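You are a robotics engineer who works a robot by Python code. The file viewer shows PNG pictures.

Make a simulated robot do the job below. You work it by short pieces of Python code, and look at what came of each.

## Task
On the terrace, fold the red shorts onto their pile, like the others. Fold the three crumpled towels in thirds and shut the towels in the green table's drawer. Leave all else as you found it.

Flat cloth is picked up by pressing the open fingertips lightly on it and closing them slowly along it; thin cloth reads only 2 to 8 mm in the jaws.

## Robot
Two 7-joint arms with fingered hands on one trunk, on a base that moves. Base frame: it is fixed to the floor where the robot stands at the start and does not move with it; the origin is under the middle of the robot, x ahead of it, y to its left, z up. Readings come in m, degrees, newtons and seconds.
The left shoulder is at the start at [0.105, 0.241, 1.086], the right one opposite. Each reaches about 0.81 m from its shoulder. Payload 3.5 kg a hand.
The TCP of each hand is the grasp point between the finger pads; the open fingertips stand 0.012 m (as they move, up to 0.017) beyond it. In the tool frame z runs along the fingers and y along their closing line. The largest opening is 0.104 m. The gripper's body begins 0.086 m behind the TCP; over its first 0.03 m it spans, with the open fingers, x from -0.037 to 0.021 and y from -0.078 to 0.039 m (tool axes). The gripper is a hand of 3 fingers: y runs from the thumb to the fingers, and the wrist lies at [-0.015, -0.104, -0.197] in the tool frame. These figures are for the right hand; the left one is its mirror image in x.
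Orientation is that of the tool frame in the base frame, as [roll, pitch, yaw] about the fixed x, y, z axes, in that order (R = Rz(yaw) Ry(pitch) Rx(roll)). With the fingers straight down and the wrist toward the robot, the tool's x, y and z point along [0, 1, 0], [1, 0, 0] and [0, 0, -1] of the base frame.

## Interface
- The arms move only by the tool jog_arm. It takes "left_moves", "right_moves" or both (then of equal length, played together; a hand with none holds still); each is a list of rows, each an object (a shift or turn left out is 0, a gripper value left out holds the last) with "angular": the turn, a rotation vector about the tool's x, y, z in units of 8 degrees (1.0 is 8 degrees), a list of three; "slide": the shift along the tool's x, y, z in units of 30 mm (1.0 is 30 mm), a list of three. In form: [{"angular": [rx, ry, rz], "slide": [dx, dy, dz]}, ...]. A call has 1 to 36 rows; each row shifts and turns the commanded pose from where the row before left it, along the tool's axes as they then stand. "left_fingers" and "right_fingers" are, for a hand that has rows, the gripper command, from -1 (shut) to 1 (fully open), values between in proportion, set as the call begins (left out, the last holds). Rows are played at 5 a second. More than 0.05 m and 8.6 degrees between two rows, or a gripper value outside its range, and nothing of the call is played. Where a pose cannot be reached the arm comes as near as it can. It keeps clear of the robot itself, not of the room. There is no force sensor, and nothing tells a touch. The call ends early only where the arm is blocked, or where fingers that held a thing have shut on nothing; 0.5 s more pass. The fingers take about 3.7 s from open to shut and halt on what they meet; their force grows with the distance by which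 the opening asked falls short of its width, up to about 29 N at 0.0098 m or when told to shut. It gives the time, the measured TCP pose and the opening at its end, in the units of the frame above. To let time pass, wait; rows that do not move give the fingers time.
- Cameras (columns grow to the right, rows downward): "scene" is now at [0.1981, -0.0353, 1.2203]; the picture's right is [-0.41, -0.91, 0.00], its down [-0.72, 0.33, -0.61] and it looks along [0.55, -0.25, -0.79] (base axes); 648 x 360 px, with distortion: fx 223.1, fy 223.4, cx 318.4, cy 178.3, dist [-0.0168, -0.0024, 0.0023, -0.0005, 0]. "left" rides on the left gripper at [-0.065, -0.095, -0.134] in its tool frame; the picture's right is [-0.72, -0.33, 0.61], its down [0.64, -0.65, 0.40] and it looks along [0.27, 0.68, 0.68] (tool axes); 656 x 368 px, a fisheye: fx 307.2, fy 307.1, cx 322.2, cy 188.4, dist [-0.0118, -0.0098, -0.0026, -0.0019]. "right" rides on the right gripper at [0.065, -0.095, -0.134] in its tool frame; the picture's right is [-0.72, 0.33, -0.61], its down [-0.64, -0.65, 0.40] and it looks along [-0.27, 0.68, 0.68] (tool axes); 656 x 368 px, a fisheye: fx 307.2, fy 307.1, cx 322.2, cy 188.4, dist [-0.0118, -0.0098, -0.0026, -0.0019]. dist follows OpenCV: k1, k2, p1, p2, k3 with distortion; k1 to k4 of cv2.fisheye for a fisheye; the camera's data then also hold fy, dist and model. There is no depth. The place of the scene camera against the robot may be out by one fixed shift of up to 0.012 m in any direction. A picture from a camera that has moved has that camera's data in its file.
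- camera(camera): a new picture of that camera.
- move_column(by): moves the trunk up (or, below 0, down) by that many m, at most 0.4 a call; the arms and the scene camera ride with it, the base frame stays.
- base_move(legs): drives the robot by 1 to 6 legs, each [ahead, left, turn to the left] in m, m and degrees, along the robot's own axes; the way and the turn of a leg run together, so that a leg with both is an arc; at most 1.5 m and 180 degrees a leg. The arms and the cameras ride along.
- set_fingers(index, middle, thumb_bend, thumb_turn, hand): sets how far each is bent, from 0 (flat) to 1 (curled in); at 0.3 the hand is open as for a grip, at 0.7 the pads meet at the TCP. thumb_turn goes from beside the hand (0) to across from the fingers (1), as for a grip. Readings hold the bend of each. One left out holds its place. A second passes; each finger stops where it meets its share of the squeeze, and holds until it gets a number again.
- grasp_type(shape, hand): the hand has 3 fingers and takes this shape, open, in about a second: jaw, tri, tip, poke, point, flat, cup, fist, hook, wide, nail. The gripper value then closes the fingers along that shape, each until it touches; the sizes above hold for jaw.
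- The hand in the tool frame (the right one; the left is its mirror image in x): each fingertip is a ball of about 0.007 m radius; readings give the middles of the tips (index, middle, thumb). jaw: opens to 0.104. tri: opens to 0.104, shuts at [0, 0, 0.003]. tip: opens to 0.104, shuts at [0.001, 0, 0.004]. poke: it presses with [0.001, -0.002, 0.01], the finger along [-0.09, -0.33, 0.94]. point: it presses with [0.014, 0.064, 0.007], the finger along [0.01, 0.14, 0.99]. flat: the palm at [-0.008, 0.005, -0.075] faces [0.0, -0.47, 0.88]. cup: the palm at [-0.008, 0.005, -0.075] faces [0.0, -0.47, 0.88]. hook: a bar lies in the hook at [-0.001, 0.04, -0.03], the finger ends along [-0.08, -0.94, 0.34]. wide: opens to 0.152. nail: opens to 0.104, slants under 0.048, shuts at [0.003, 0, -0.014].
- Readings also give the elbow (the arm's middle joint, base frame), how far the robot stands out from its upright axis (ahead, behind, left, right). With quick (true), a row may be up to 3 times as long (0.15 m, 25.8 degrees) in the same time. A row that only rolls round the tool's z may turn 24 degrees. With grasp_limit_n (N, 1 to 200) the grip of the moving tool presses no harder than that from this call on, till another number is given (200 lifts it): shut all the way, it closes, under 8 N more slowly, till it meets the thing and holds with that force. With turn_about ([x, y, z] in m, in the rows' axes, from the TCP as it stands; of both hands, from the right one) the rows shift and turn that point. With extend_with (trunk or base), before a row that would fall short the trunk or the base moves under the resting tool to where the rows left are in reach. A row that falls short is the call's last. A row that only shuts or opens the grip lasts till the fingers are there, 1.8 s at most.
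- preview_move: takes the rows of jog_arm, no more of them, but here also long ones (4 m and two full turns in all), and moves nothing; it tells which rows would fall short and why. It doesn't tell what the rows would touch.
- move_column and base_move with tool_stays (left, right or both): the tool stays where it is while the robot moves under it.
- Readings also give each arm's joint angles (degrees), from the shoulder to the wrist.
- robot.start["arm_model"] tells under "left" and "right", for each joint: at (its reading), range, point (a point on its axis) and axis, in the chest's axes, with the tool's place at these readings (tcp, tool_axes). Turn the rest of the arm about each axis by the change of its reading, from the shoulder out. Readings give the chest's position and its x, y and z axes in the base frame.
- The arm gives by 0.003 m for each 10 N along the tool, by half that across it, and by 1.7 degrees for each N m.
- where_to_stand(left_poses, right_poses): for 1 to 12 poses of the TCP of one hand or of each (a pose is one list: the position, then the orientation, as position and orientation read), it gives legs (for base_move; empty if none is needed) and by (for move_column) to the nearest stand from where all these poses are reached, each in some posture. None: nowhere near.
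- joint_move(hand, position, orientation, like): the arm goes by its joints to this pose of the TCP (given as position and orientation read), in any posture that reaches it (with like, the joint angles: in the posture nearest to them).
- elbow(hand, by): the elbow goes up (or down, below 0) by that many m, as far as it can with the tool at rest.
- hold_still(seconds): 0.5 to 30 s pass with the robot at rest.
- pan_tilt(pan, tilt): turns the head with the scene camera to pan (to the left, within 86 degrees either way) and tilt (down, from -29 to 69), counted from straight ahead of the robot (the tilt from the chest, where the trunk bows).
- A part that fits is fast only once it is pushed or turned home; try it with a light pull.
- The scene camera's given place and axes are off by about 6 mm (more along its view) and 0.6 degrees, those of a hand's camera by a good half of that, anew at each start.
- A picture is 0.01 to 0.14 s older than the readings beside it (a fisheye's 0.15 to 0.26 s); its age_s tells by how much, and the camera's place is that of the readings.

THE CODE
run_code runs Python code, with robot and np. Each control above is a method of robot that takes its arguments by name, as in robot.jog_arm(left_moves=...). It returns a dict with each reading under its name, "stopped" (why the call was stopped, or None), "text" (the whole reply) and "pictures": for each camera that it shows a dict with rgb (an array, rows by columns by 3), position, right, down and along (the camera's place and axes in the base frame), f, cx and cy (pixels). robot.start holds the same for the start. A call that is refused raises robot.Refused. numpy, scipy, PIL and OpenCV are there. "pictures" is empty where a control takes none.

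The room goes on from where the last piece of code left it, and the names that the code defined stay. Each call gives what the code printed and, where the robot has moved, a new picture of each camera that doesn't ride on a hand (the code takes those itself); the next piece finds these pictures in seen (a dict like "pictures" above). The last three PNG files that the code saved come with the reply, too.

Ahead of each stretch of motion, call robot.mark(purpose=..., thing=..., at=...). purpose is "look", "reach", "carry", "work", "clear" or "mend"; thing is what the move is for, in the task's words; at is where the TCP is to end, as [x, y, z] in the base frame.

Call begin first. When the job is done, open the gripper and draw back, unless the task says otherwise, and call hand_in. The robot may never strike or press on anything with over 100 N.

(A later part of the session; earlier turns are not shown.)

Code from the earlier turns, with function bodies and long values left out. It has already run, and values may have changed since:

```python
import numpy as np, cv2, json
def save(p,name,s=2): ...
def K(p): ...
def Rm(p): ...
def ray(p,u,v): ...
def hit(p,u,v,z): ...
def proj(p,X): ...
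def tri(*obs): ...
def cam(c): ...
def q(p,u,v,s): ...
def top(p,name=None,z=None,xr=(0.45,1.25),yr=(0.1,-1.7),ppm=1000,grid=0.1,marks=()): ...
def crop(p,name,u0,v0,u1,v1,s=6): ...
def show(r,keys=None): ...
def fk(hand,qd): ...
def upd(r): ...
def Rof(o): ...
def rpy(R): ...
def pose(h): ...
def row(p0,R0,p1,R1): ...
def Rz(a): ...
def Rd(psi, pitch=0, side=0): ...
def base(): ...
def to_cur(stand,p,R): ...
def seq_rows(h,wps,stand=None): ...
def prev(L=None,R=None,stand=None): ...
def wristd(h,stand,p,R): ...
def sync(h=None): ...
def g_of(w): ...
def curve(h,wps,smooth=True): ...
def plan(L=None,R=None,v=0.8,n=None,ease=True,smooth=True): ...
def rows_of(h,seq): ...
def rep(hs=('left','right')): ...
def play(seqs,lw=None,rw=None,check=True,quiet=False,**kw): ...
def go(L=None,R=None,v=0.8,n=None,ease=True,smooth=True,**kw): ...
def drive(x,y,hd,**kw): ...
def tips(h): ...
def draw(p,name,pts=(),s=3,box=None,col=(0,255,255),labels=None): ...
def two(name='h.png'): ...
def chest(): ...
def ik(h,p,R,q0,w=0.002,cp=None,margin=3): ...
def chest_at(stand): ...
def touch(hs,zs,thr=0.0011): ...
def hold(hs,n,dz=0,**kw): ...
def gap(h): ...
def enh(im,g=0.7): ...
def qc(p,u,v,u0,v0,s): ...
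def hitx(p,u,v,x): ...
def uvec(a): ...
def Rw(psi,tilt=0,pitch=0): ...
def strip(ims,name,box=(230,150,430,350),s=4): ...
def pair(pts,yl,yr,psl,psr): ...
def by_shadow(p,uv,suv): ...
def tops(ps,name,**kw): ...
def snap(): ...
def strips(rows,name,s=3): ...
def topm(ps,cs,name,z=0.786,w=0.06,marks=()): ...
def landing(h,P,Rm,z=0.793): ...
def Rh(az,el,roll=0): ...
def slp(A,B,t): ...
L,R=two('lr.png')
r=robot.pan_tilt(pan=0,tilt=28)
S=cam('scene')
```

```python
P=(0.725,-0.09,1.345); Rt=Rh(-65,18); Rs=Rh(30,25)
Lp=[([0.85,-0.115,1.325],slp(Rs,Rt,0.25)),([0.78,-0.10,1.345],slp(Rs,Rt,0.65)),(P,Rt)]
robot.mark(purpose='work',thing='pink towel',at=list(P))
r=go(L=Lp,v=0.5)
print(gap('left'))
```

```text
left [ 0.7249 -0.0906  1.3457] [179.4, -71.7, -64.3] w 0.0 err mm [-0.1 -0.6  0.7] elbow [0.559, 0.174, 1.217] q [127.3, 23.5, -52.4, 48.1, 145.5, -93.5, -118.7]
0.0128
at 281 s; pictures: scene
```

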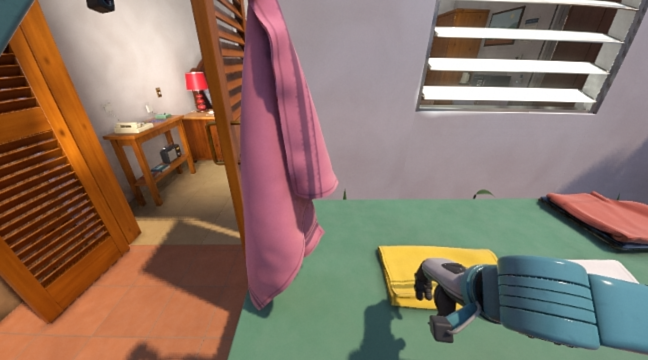

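```python
L,R=two('lr.png')
S=cam('scene'); crop(S,'s.png',170,0,470,340,4)
```

```text
at 283 s; pictures: lr.png, s.png
```

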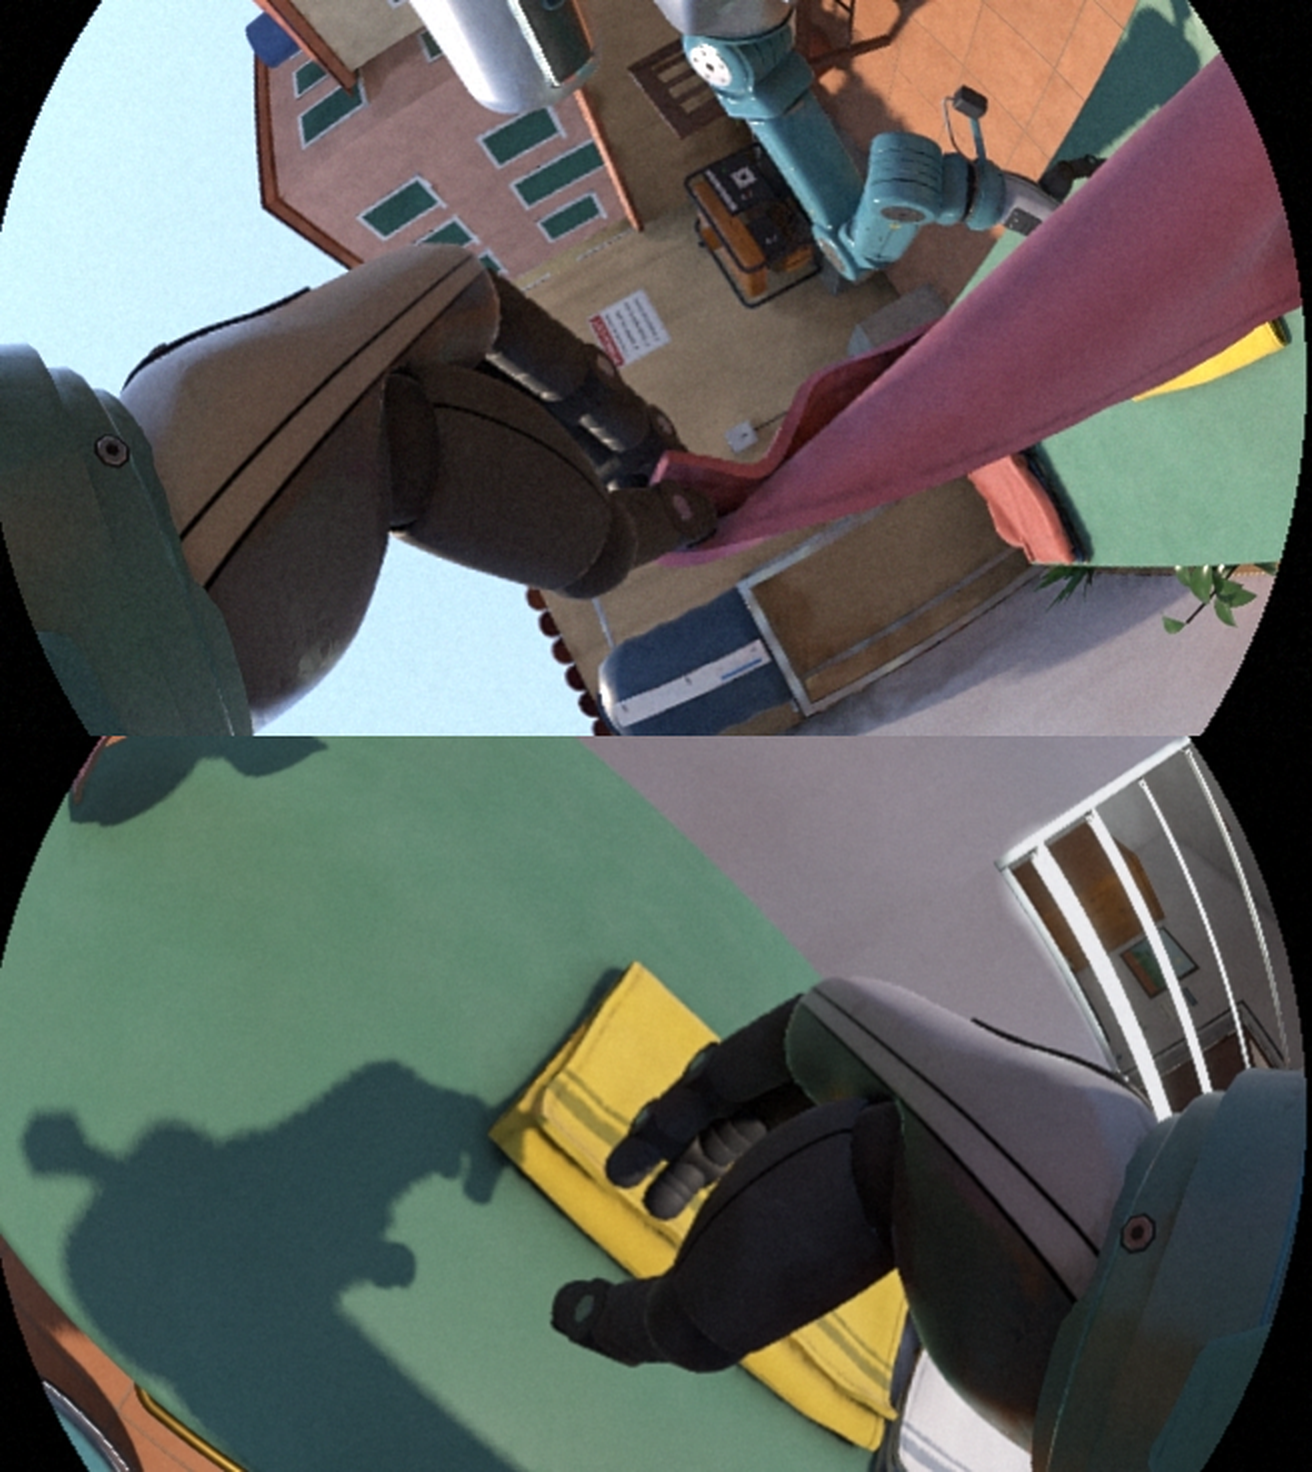

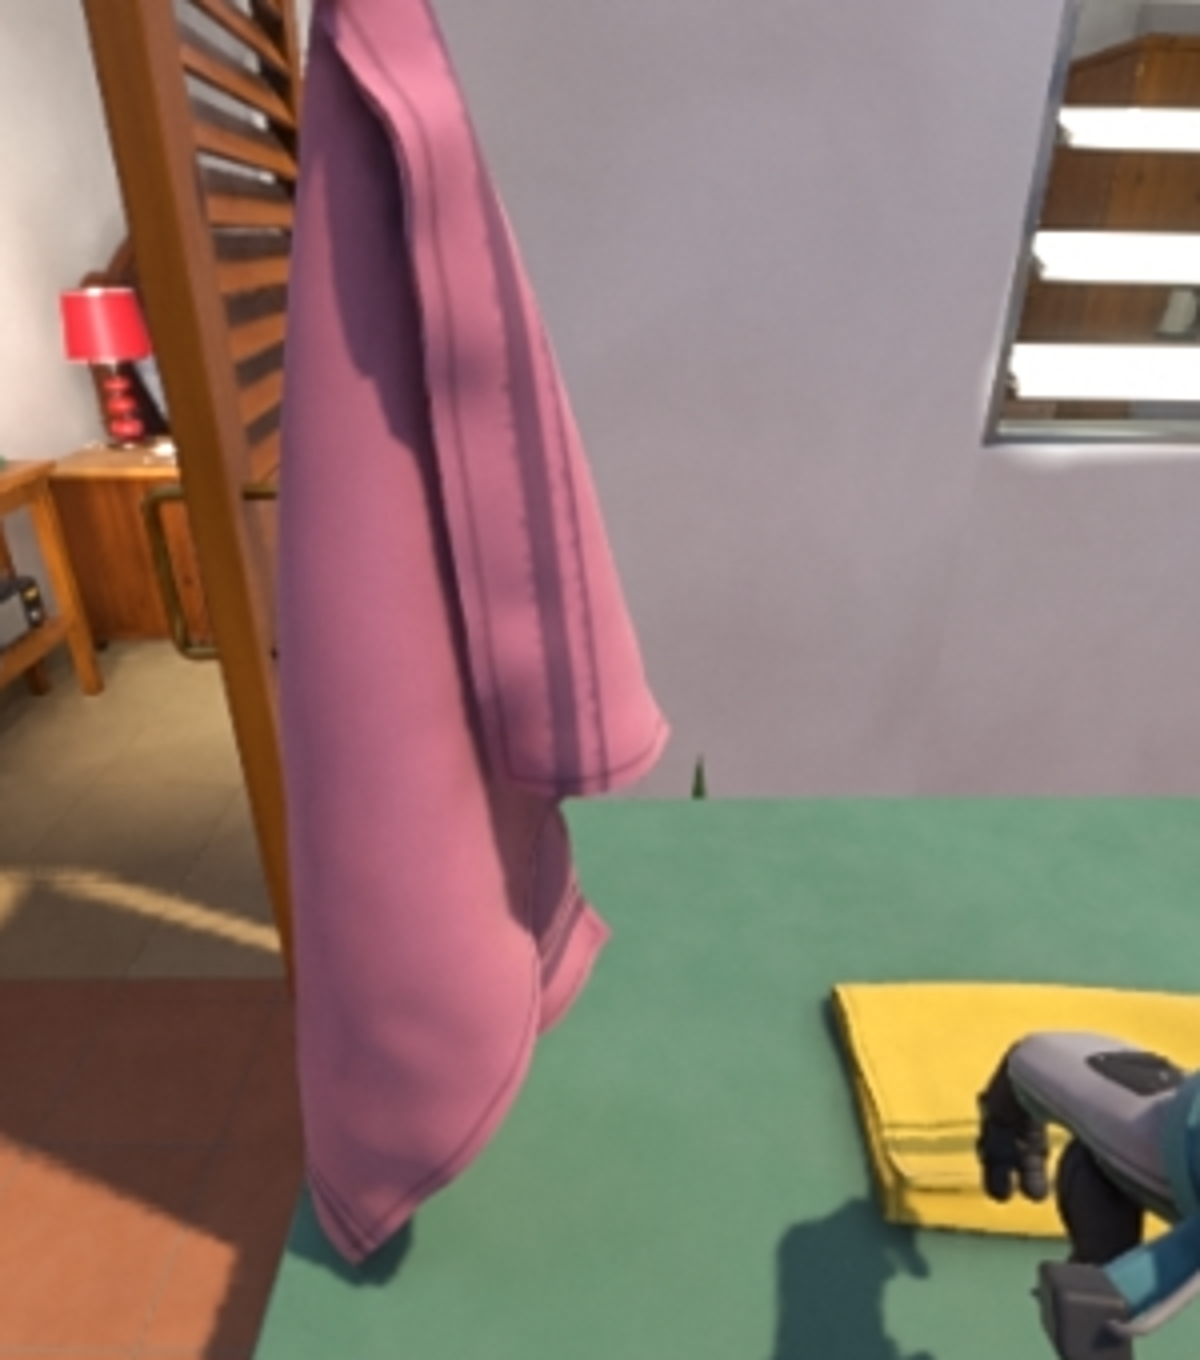

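```python
Rs=Rh(-65,18); Rt=Rh(5,20)
R1=pose('right')[1]; Rr=Rh(38,12)
Lp=[([0.80,-0.085,1.345],slp(Rs,Rt,0.5)),([0.89,-0.08,1.34],Rt),([0.89,-0.11,1.305],Rt),([0.875,-0.215,1.245],Rt)]
Rp=[([0.73,-0.38,0.91],slp(R1,Rr,0.2)),([0.77,-0.40,0.95],slp(R1,Rr,0.55)),([0.775,-0.39,0.97],slp(R1,Rr,0.85)),([0.765,-0.36,0.975],Rr)]
print(prev(Lp,Rp))
robot.mark(purpose='reach',thing='pink towel',at=[0.765,-0.36,0.975])
r=go(L=Lp,R=Rp,v=0.5,rw=0.07)
print(gap('left'))
```

```text
every row is in reach
left [ 0.8748 -0.2158  1.2446] [179.7, -69.9, 5.4] w 0.0 err mm [-0.2 -0.8 -0.4] elbow [0.562, 0.109, 1.241] q [134.7, 11.9, -88.0, 75.3, 69.0, -45.7, -28.3]
right [ 0.766  -0.36    0.9756] [-178.6, -78.1, 36.6] w 0.073 err mm [1.  0.  0.6] elbow [0.429, -0.647, 0.952] q [51.6, 57.2, -52.8, 139.1, -9.7, -72.8, 156.3]
0.0113
at 291 s; pictures: scene
```

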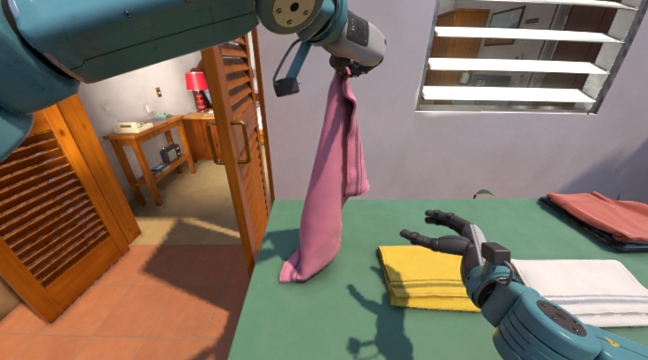

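```python
L,R=two('lr.png')
S=cam('scene'); crop(S,'s.png',220,0,520,340,4)
```

```text
at 294 s; pictures: lr.png, s.png
```

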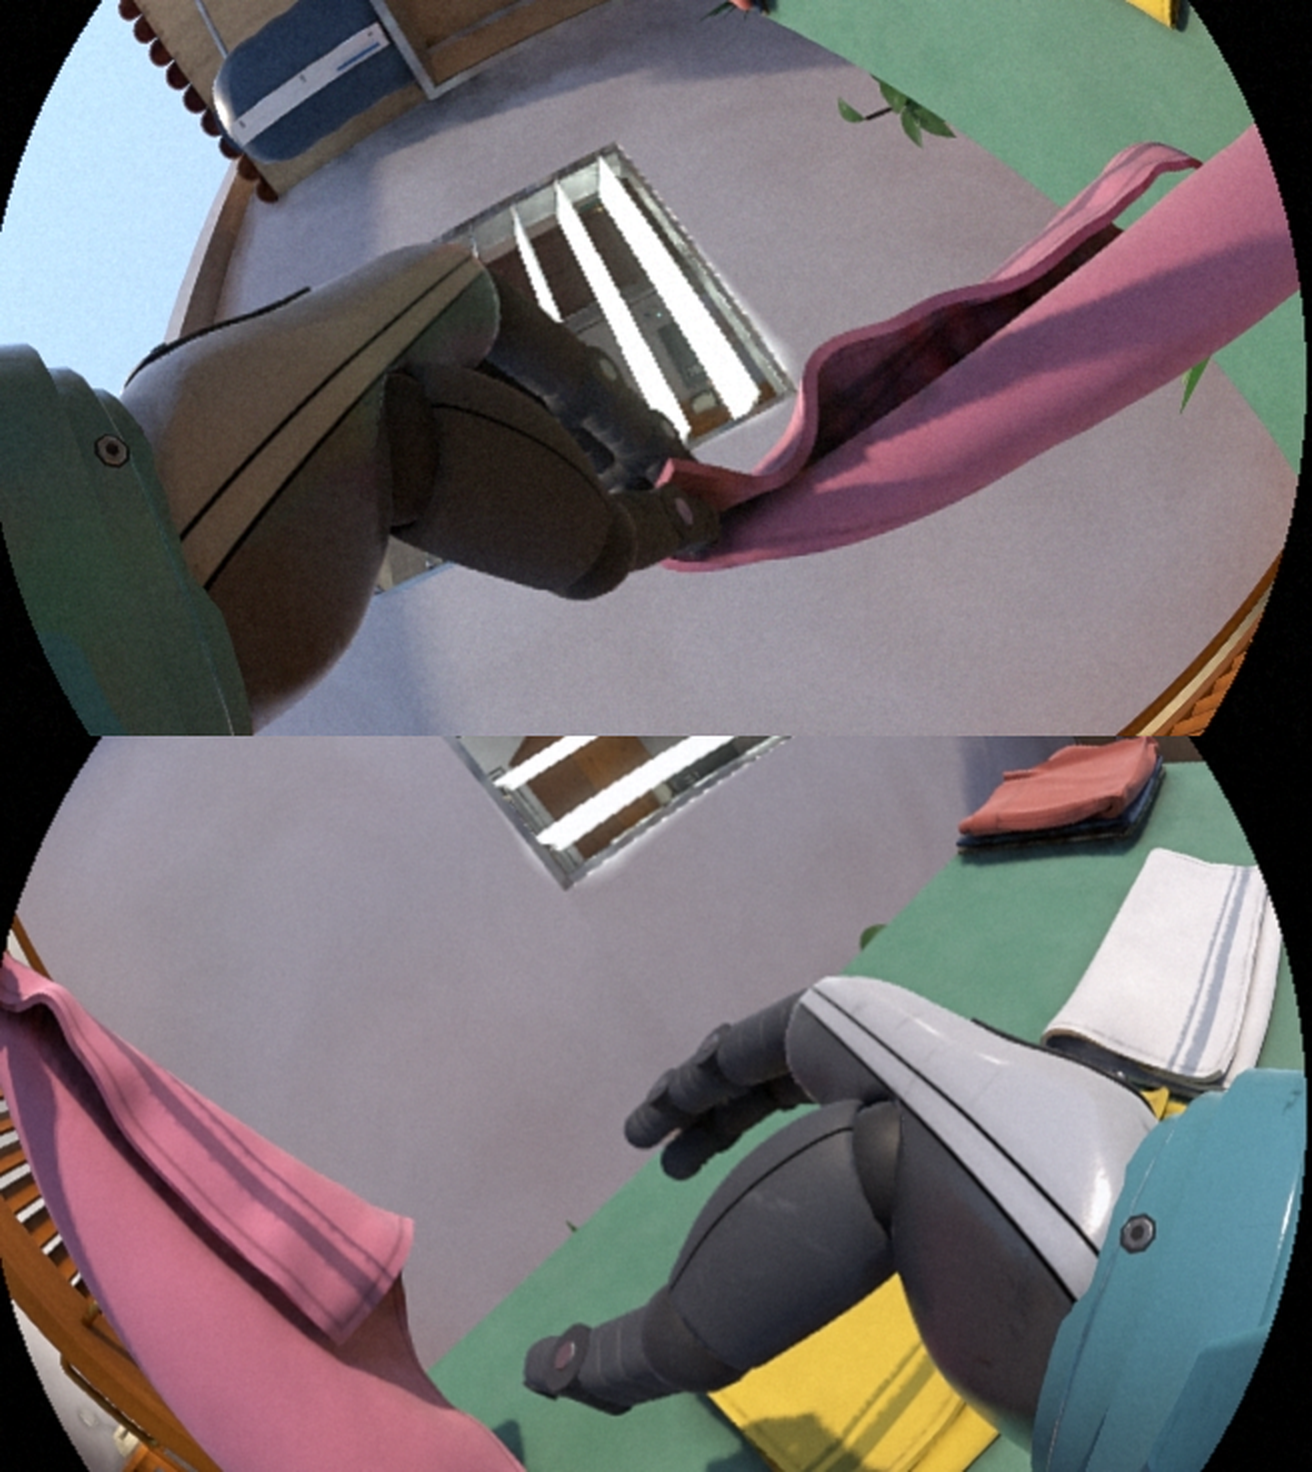

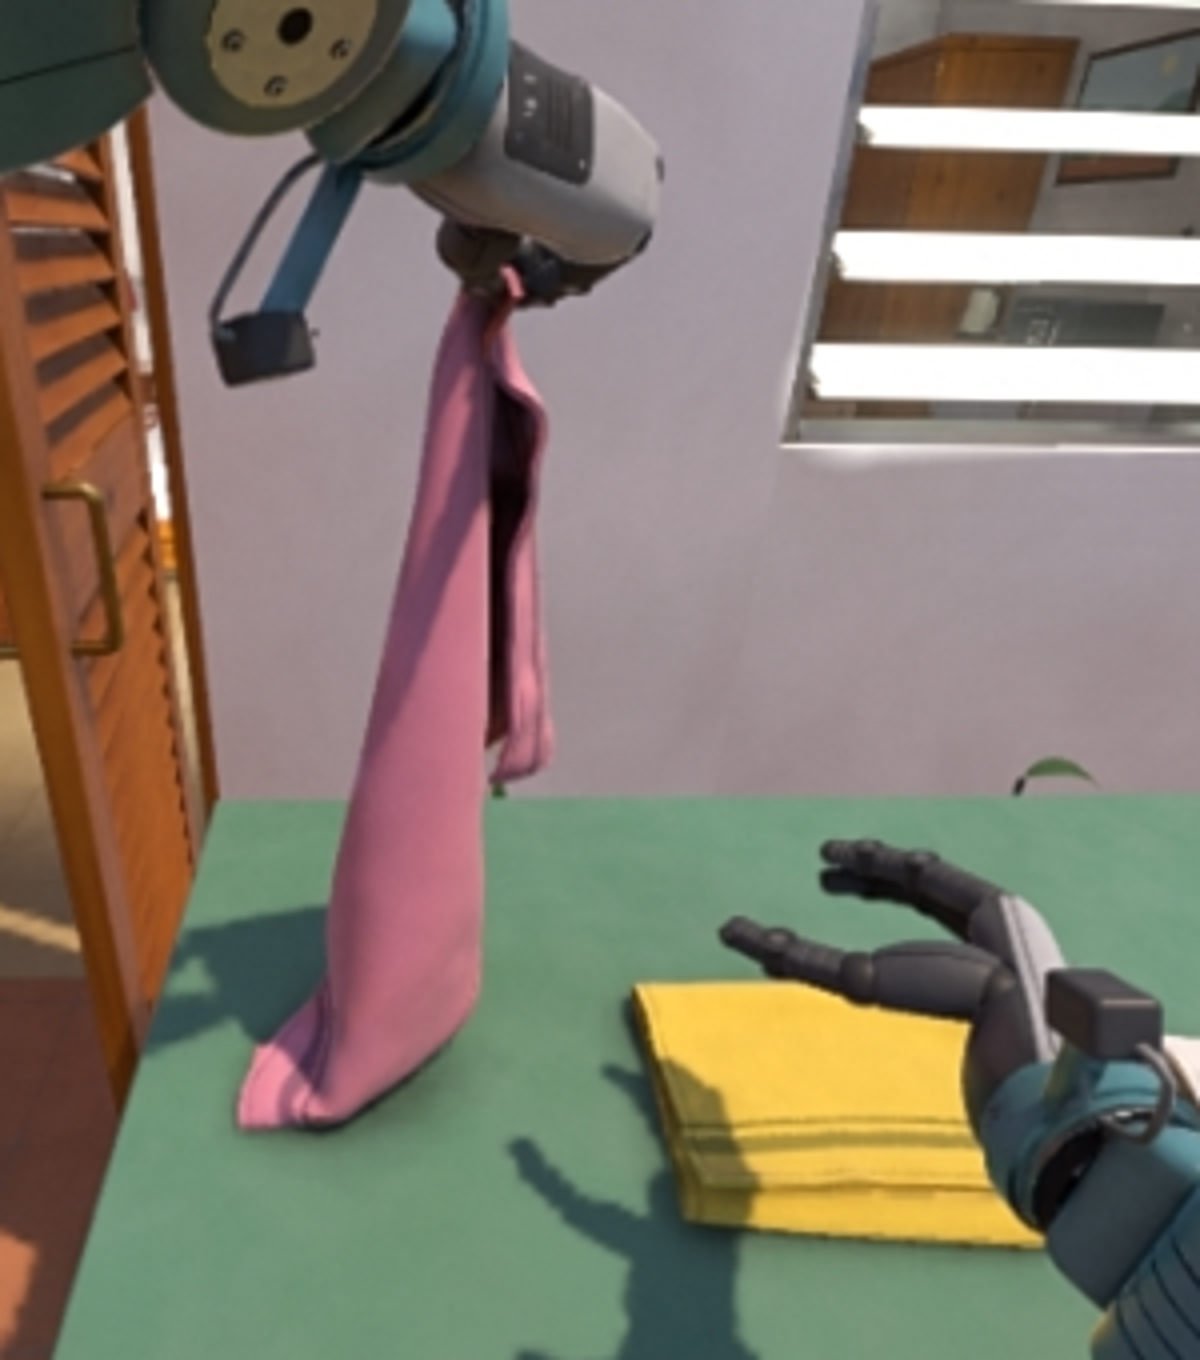

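```python
crop(R,'a.png',110,200,260,368,7); crop(L,'b.png',500,40,656,160,8); crop(S,'c.png',320,140,380,260,12)
print(R['position'],L['position'],S['position'])
print('corner',tri(q(R,337,1343-736,2),qc(S,490,782,220,0,4),q(L,1201,165,2)))
print('corner RS',tri(q(R,337,1343-736,2),qc(S,490,782,220,0,4)))
print('corner RL',tri(q(R,337,1343-736,2),q(L,1201,165,2)))
```

```text
[ 0.615  -0.3581  1.0677] [ 0.7186 -0.1324  1.23  ] [ 0.4267 -0.1658  1.2616]
corner (array([ 0.877 , -0.2201,  0.9742]), [0.0011, 0.0037, 0.0032])
corner RS (array([ 0.8766, -0.2217,  0.9754]), [0.0022, 0.0022])
corner RL (array([ 0.8775, -0.2187,  0.972 ]), [0.0013, 0.0013])
at 294 s; pictures: a.png, b.png, c.png
```

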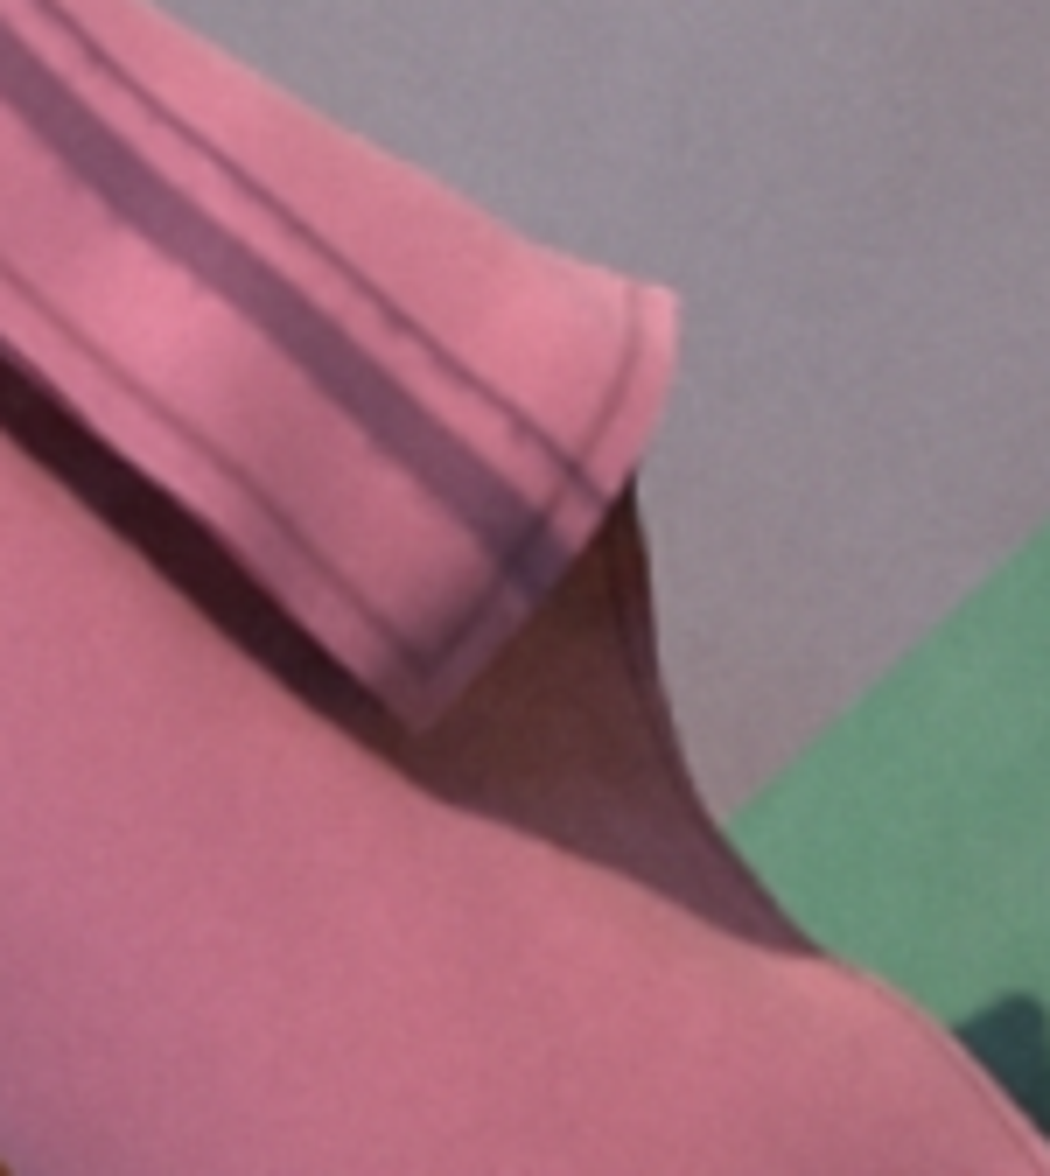

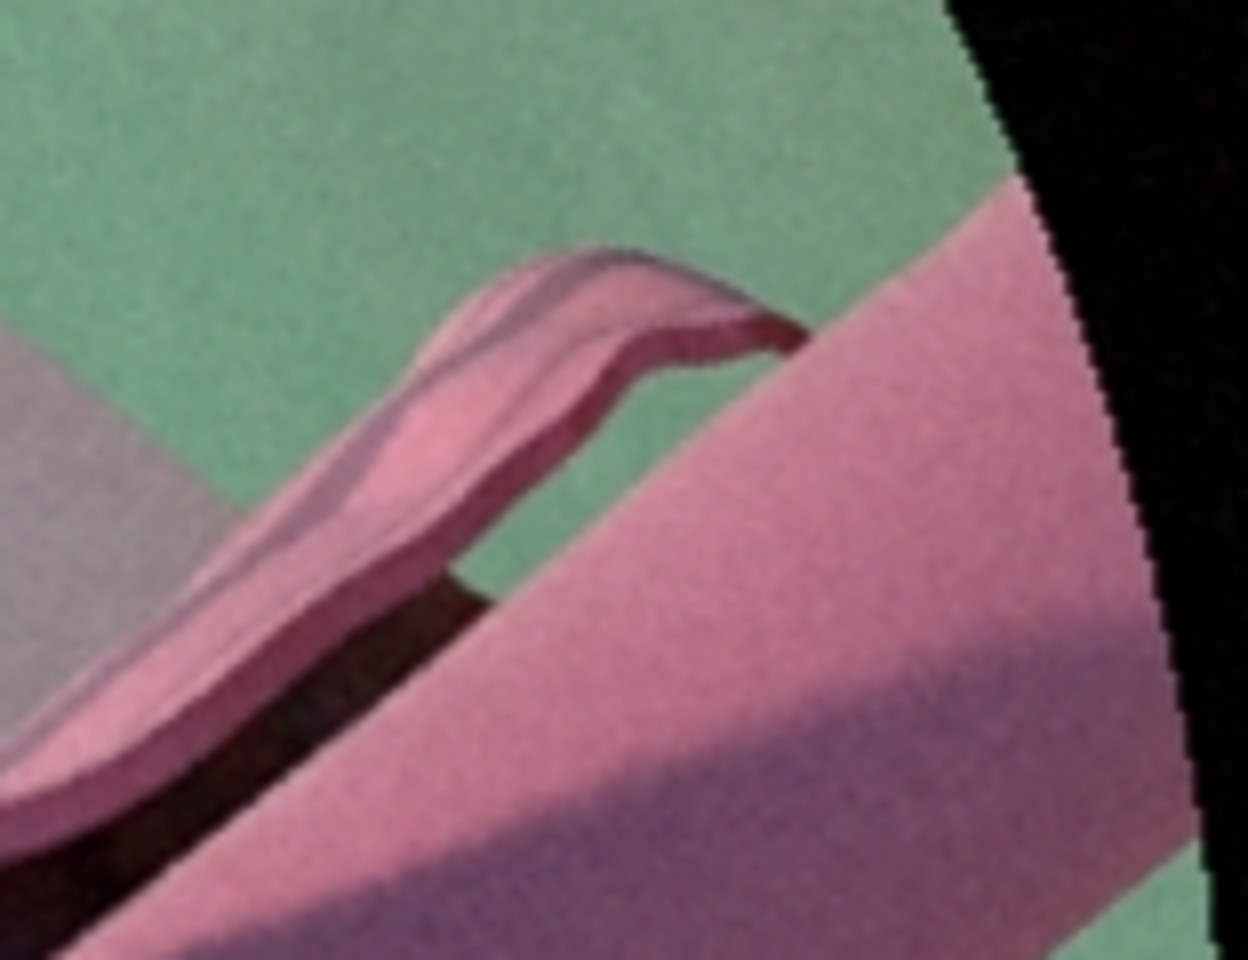

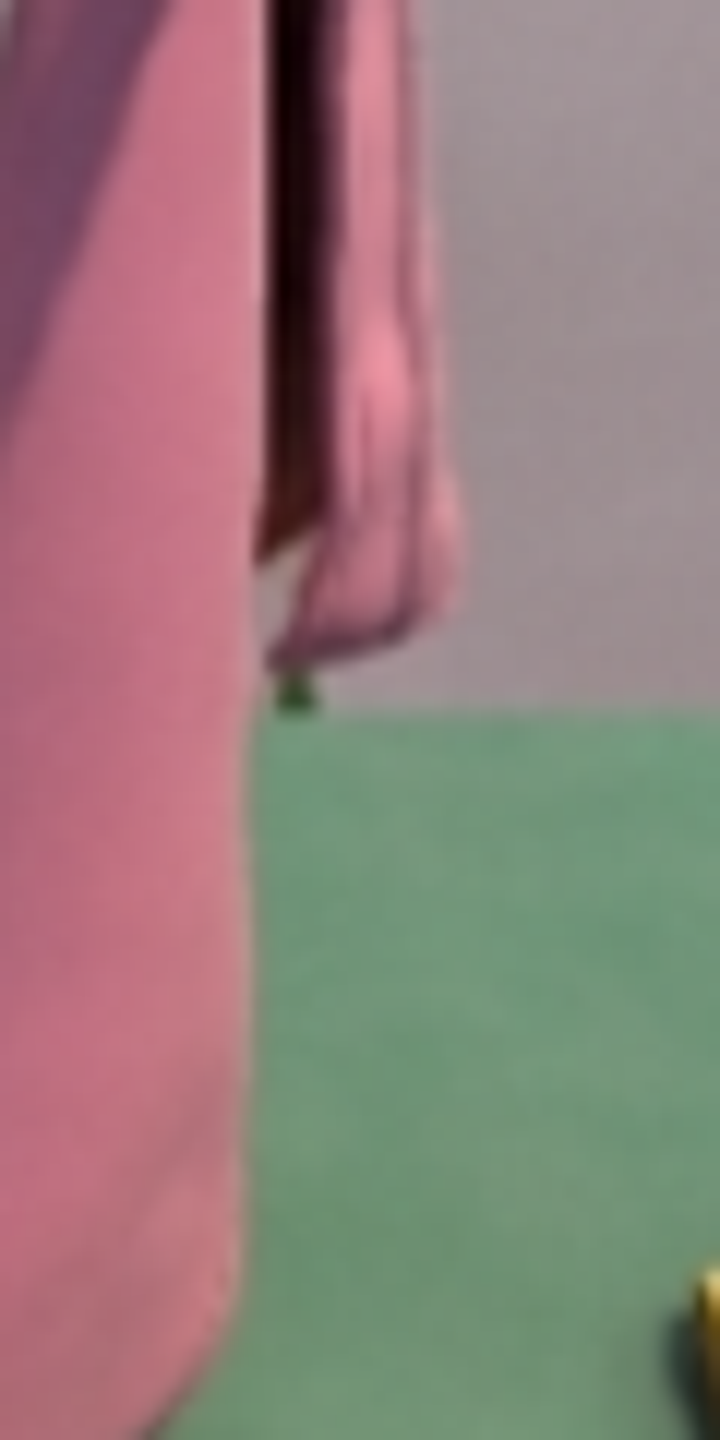

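```python
Rr2=Rh(27,6)
robot.mark(purpose='reach',thing='pink towel',at=[0.902,-0.243,0.994])
r=go(R=[([0.80,-0.305,1.0],Rh(33,9)),([0.846,-0.259,1.012],Rr2)],v=0.5,rw=0.048)
print(tips('right'))
L,R=two('lr.png')
S=cam('scene'); crop(S,'s.png',300,120,420,260,8)
```

```text
right [ 0.8466 -0.259   1.013 ] [177.1, -84.0, 29.8] w 0.0469 err mm [0.6 0.  1. ] elbow [0.536, -0.501, 0.916] q [64.5, 22.9, -59.4, 115.3, -23.7, -88.3, 151.5]
[[ 0.86462235 -0.28480259  1.01954149]
 [ 0.86260578 -0.28570982  1.001372  ]
 [ 0.83504008 -0.22965095  1.01342627]]
at 297 s; pictures: scene, lr.png, s.png
```

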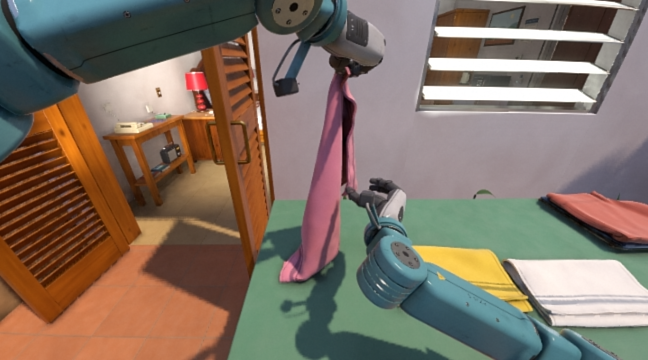

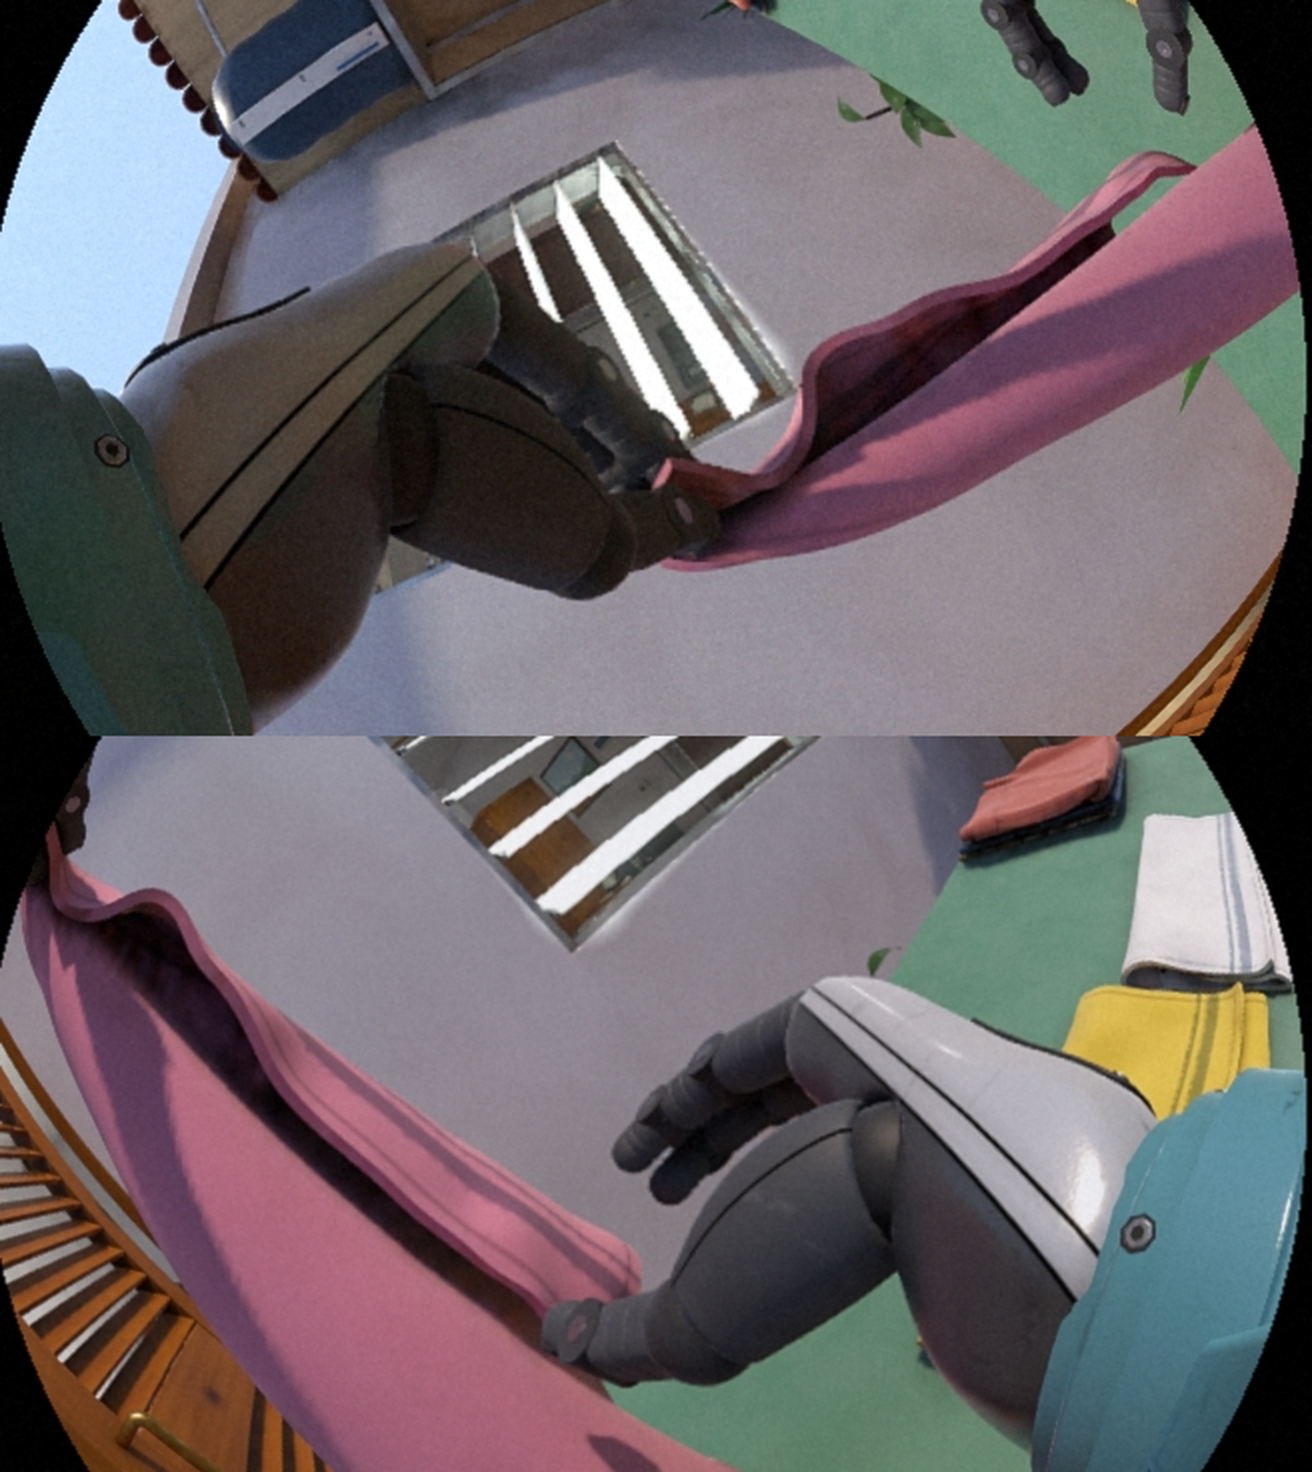

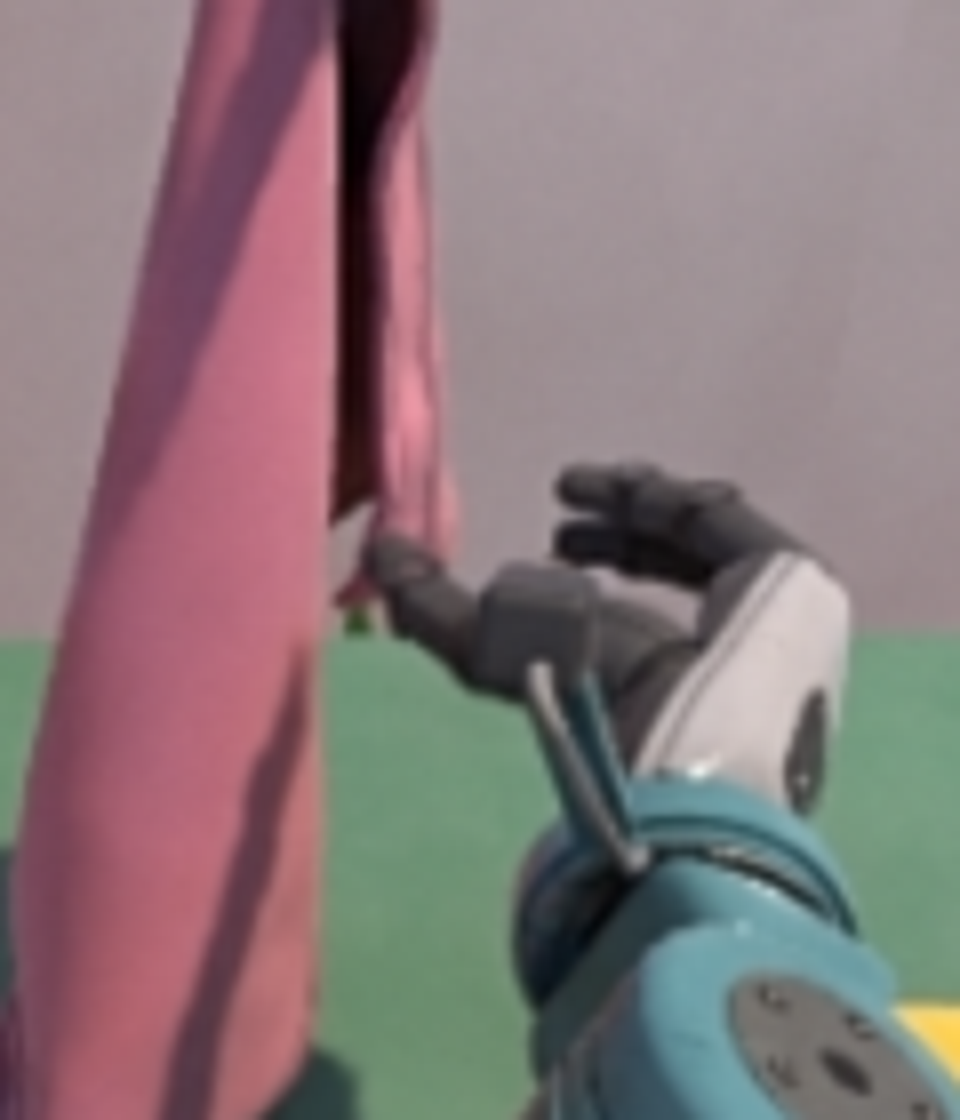

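```python
import cv2
from PIL import Image
def ov(p,pts,name,box,s):
    u0,v0,u1,v1=box
    im=cv2.resize(np.ascontiguousarray(p['rgb'][v0:v1,u0:u1]),None,fx=s,fy=s,interpolation=cv2.INTER_CUBIC)
    for k,P in enumerate(pts):
        uv=np.array(proj(p,np.array(P,float))).ravel()
        c=(int((uv[0]-u0+0.5)*s),int((uv[1]-v0+0.5)*s))
        cv2.circle(im,c,4,(0,255,255),2); cv2.putText(im,str(k),(c[0]+6,c[1]),0,0.6,(255,255,0),2)
    Image.fromarray(im).save(name)
pts=[tips('right')[2],(0.86,-0.222,1.012),(0.875,-0.218,1.012),(0.89,-0.215,1.012),(0.877,-0.220,0.974),(0.875,-0.232,1.012),(0.875,-0.232,1.05)]
ov(R,pts,'a.png',(170,190,340,340),7); ov(L,pts,'b.png',(500,10,656,160),7); ov(S,pts,'c.png',(320,150,390,220),14)
```

```text
at 297 s; pictures: a.png, b.png, c.png
```

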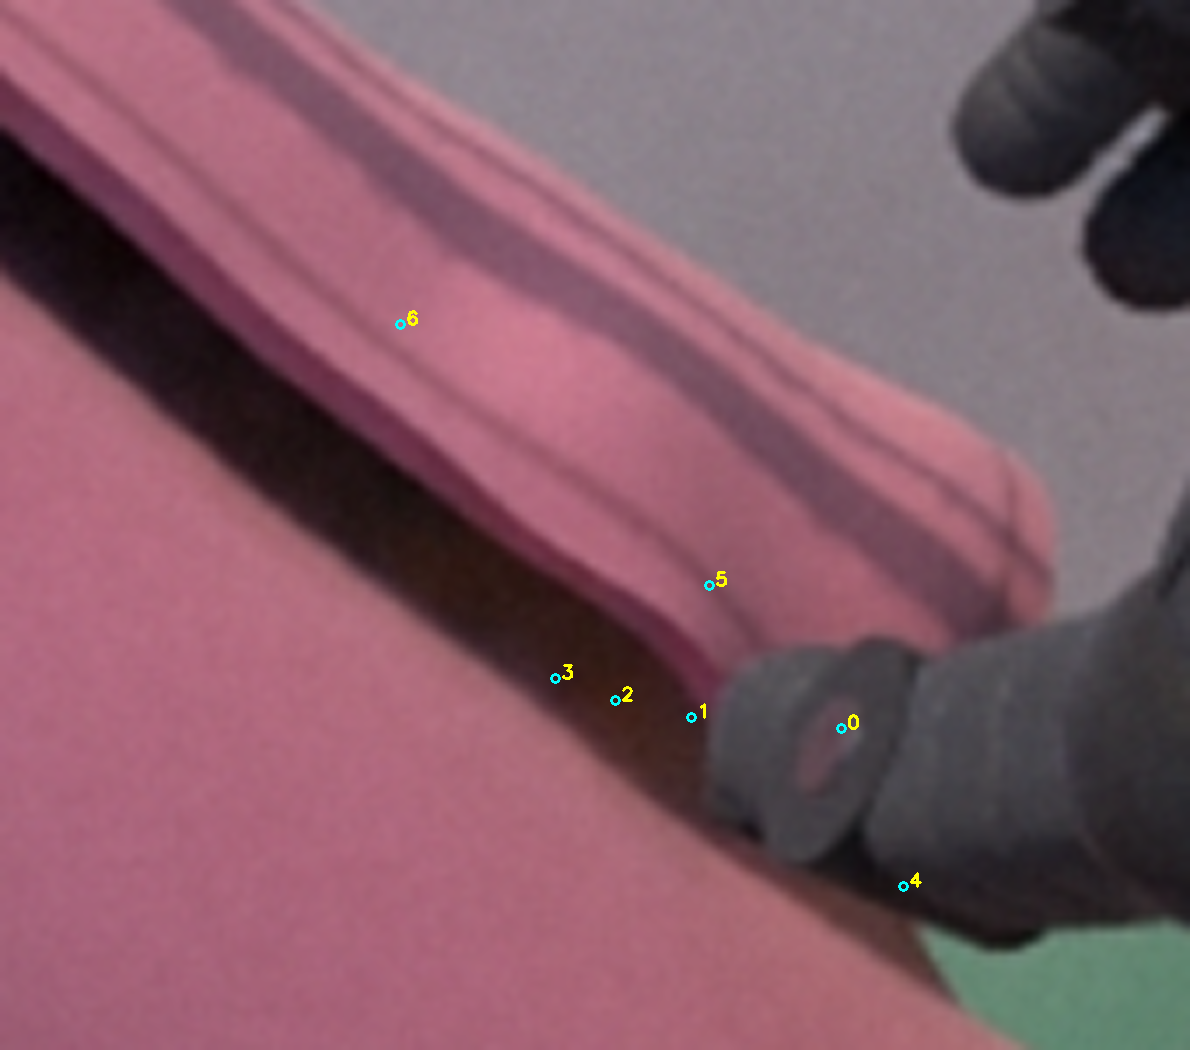

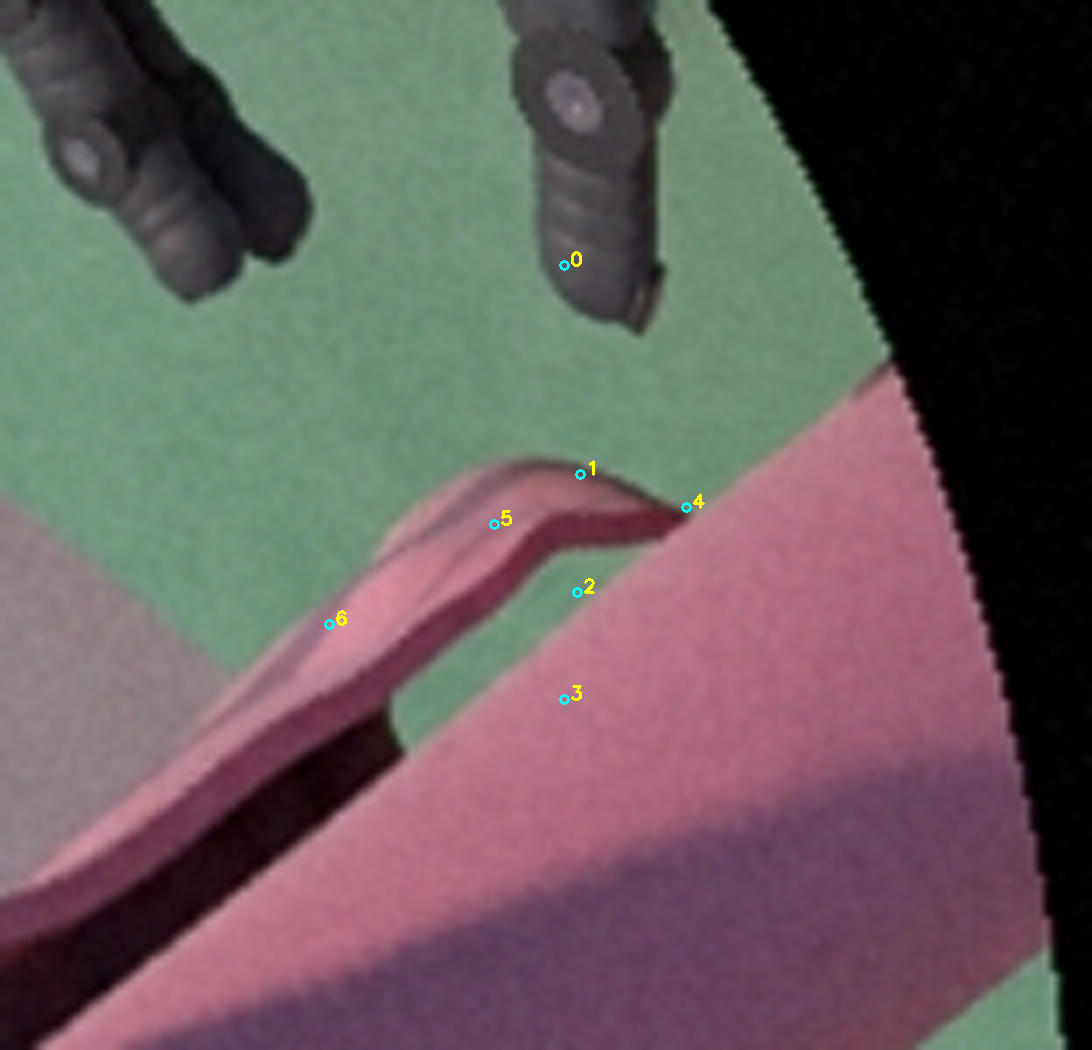

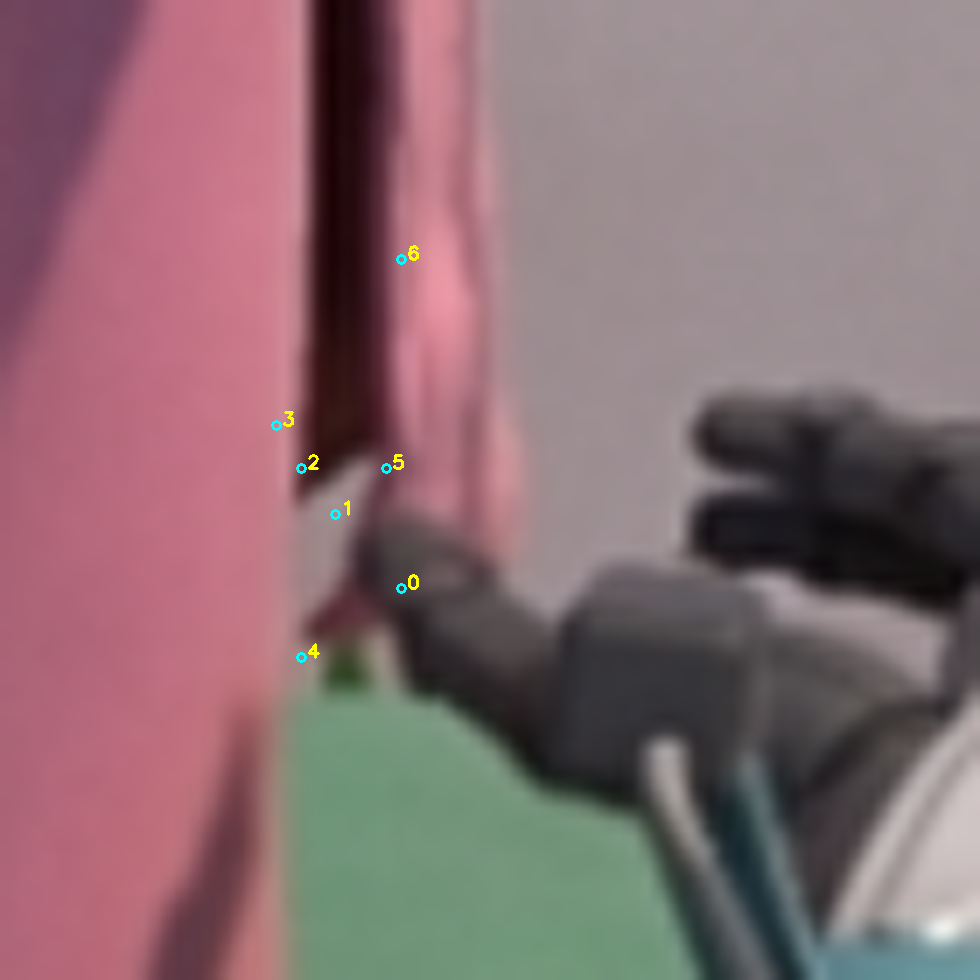

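```python
off=np.array([0.0112,-0.0293,-0.001])
Rp=[(np.array(p)+off,Rr2) for p in [(0.858,-0.219,1.013),(0.876,-0.2155,1.013),(0.892,-0.216,1.011)]]
r=go(R=Rp,v=0.3)
print(tips('right'))
L,R=two('lr.png')
S=cam('scene'); crop(S,'s.png',300,120,420,260,8)
```

```text
right [ 0.9036 -0.245   1.0104] [177.1, -84.0, 29.9] w 0.0469 err mm [0.4 0.3 0.4] elbow [0.554, -0.477, 0.929] q [68.9, 18.1, -59.2, 100.3, -22.4, -79.6, 153.7]
[[ 0.92166736 -0.2707711   1.01694149]
 [ 0.91965237 -0.27168185  0.998772  ]
 [ 0.89198887 -0.21567117  1.01082627]]
at 300 s; pictures: scene, lr.png, s.png
```

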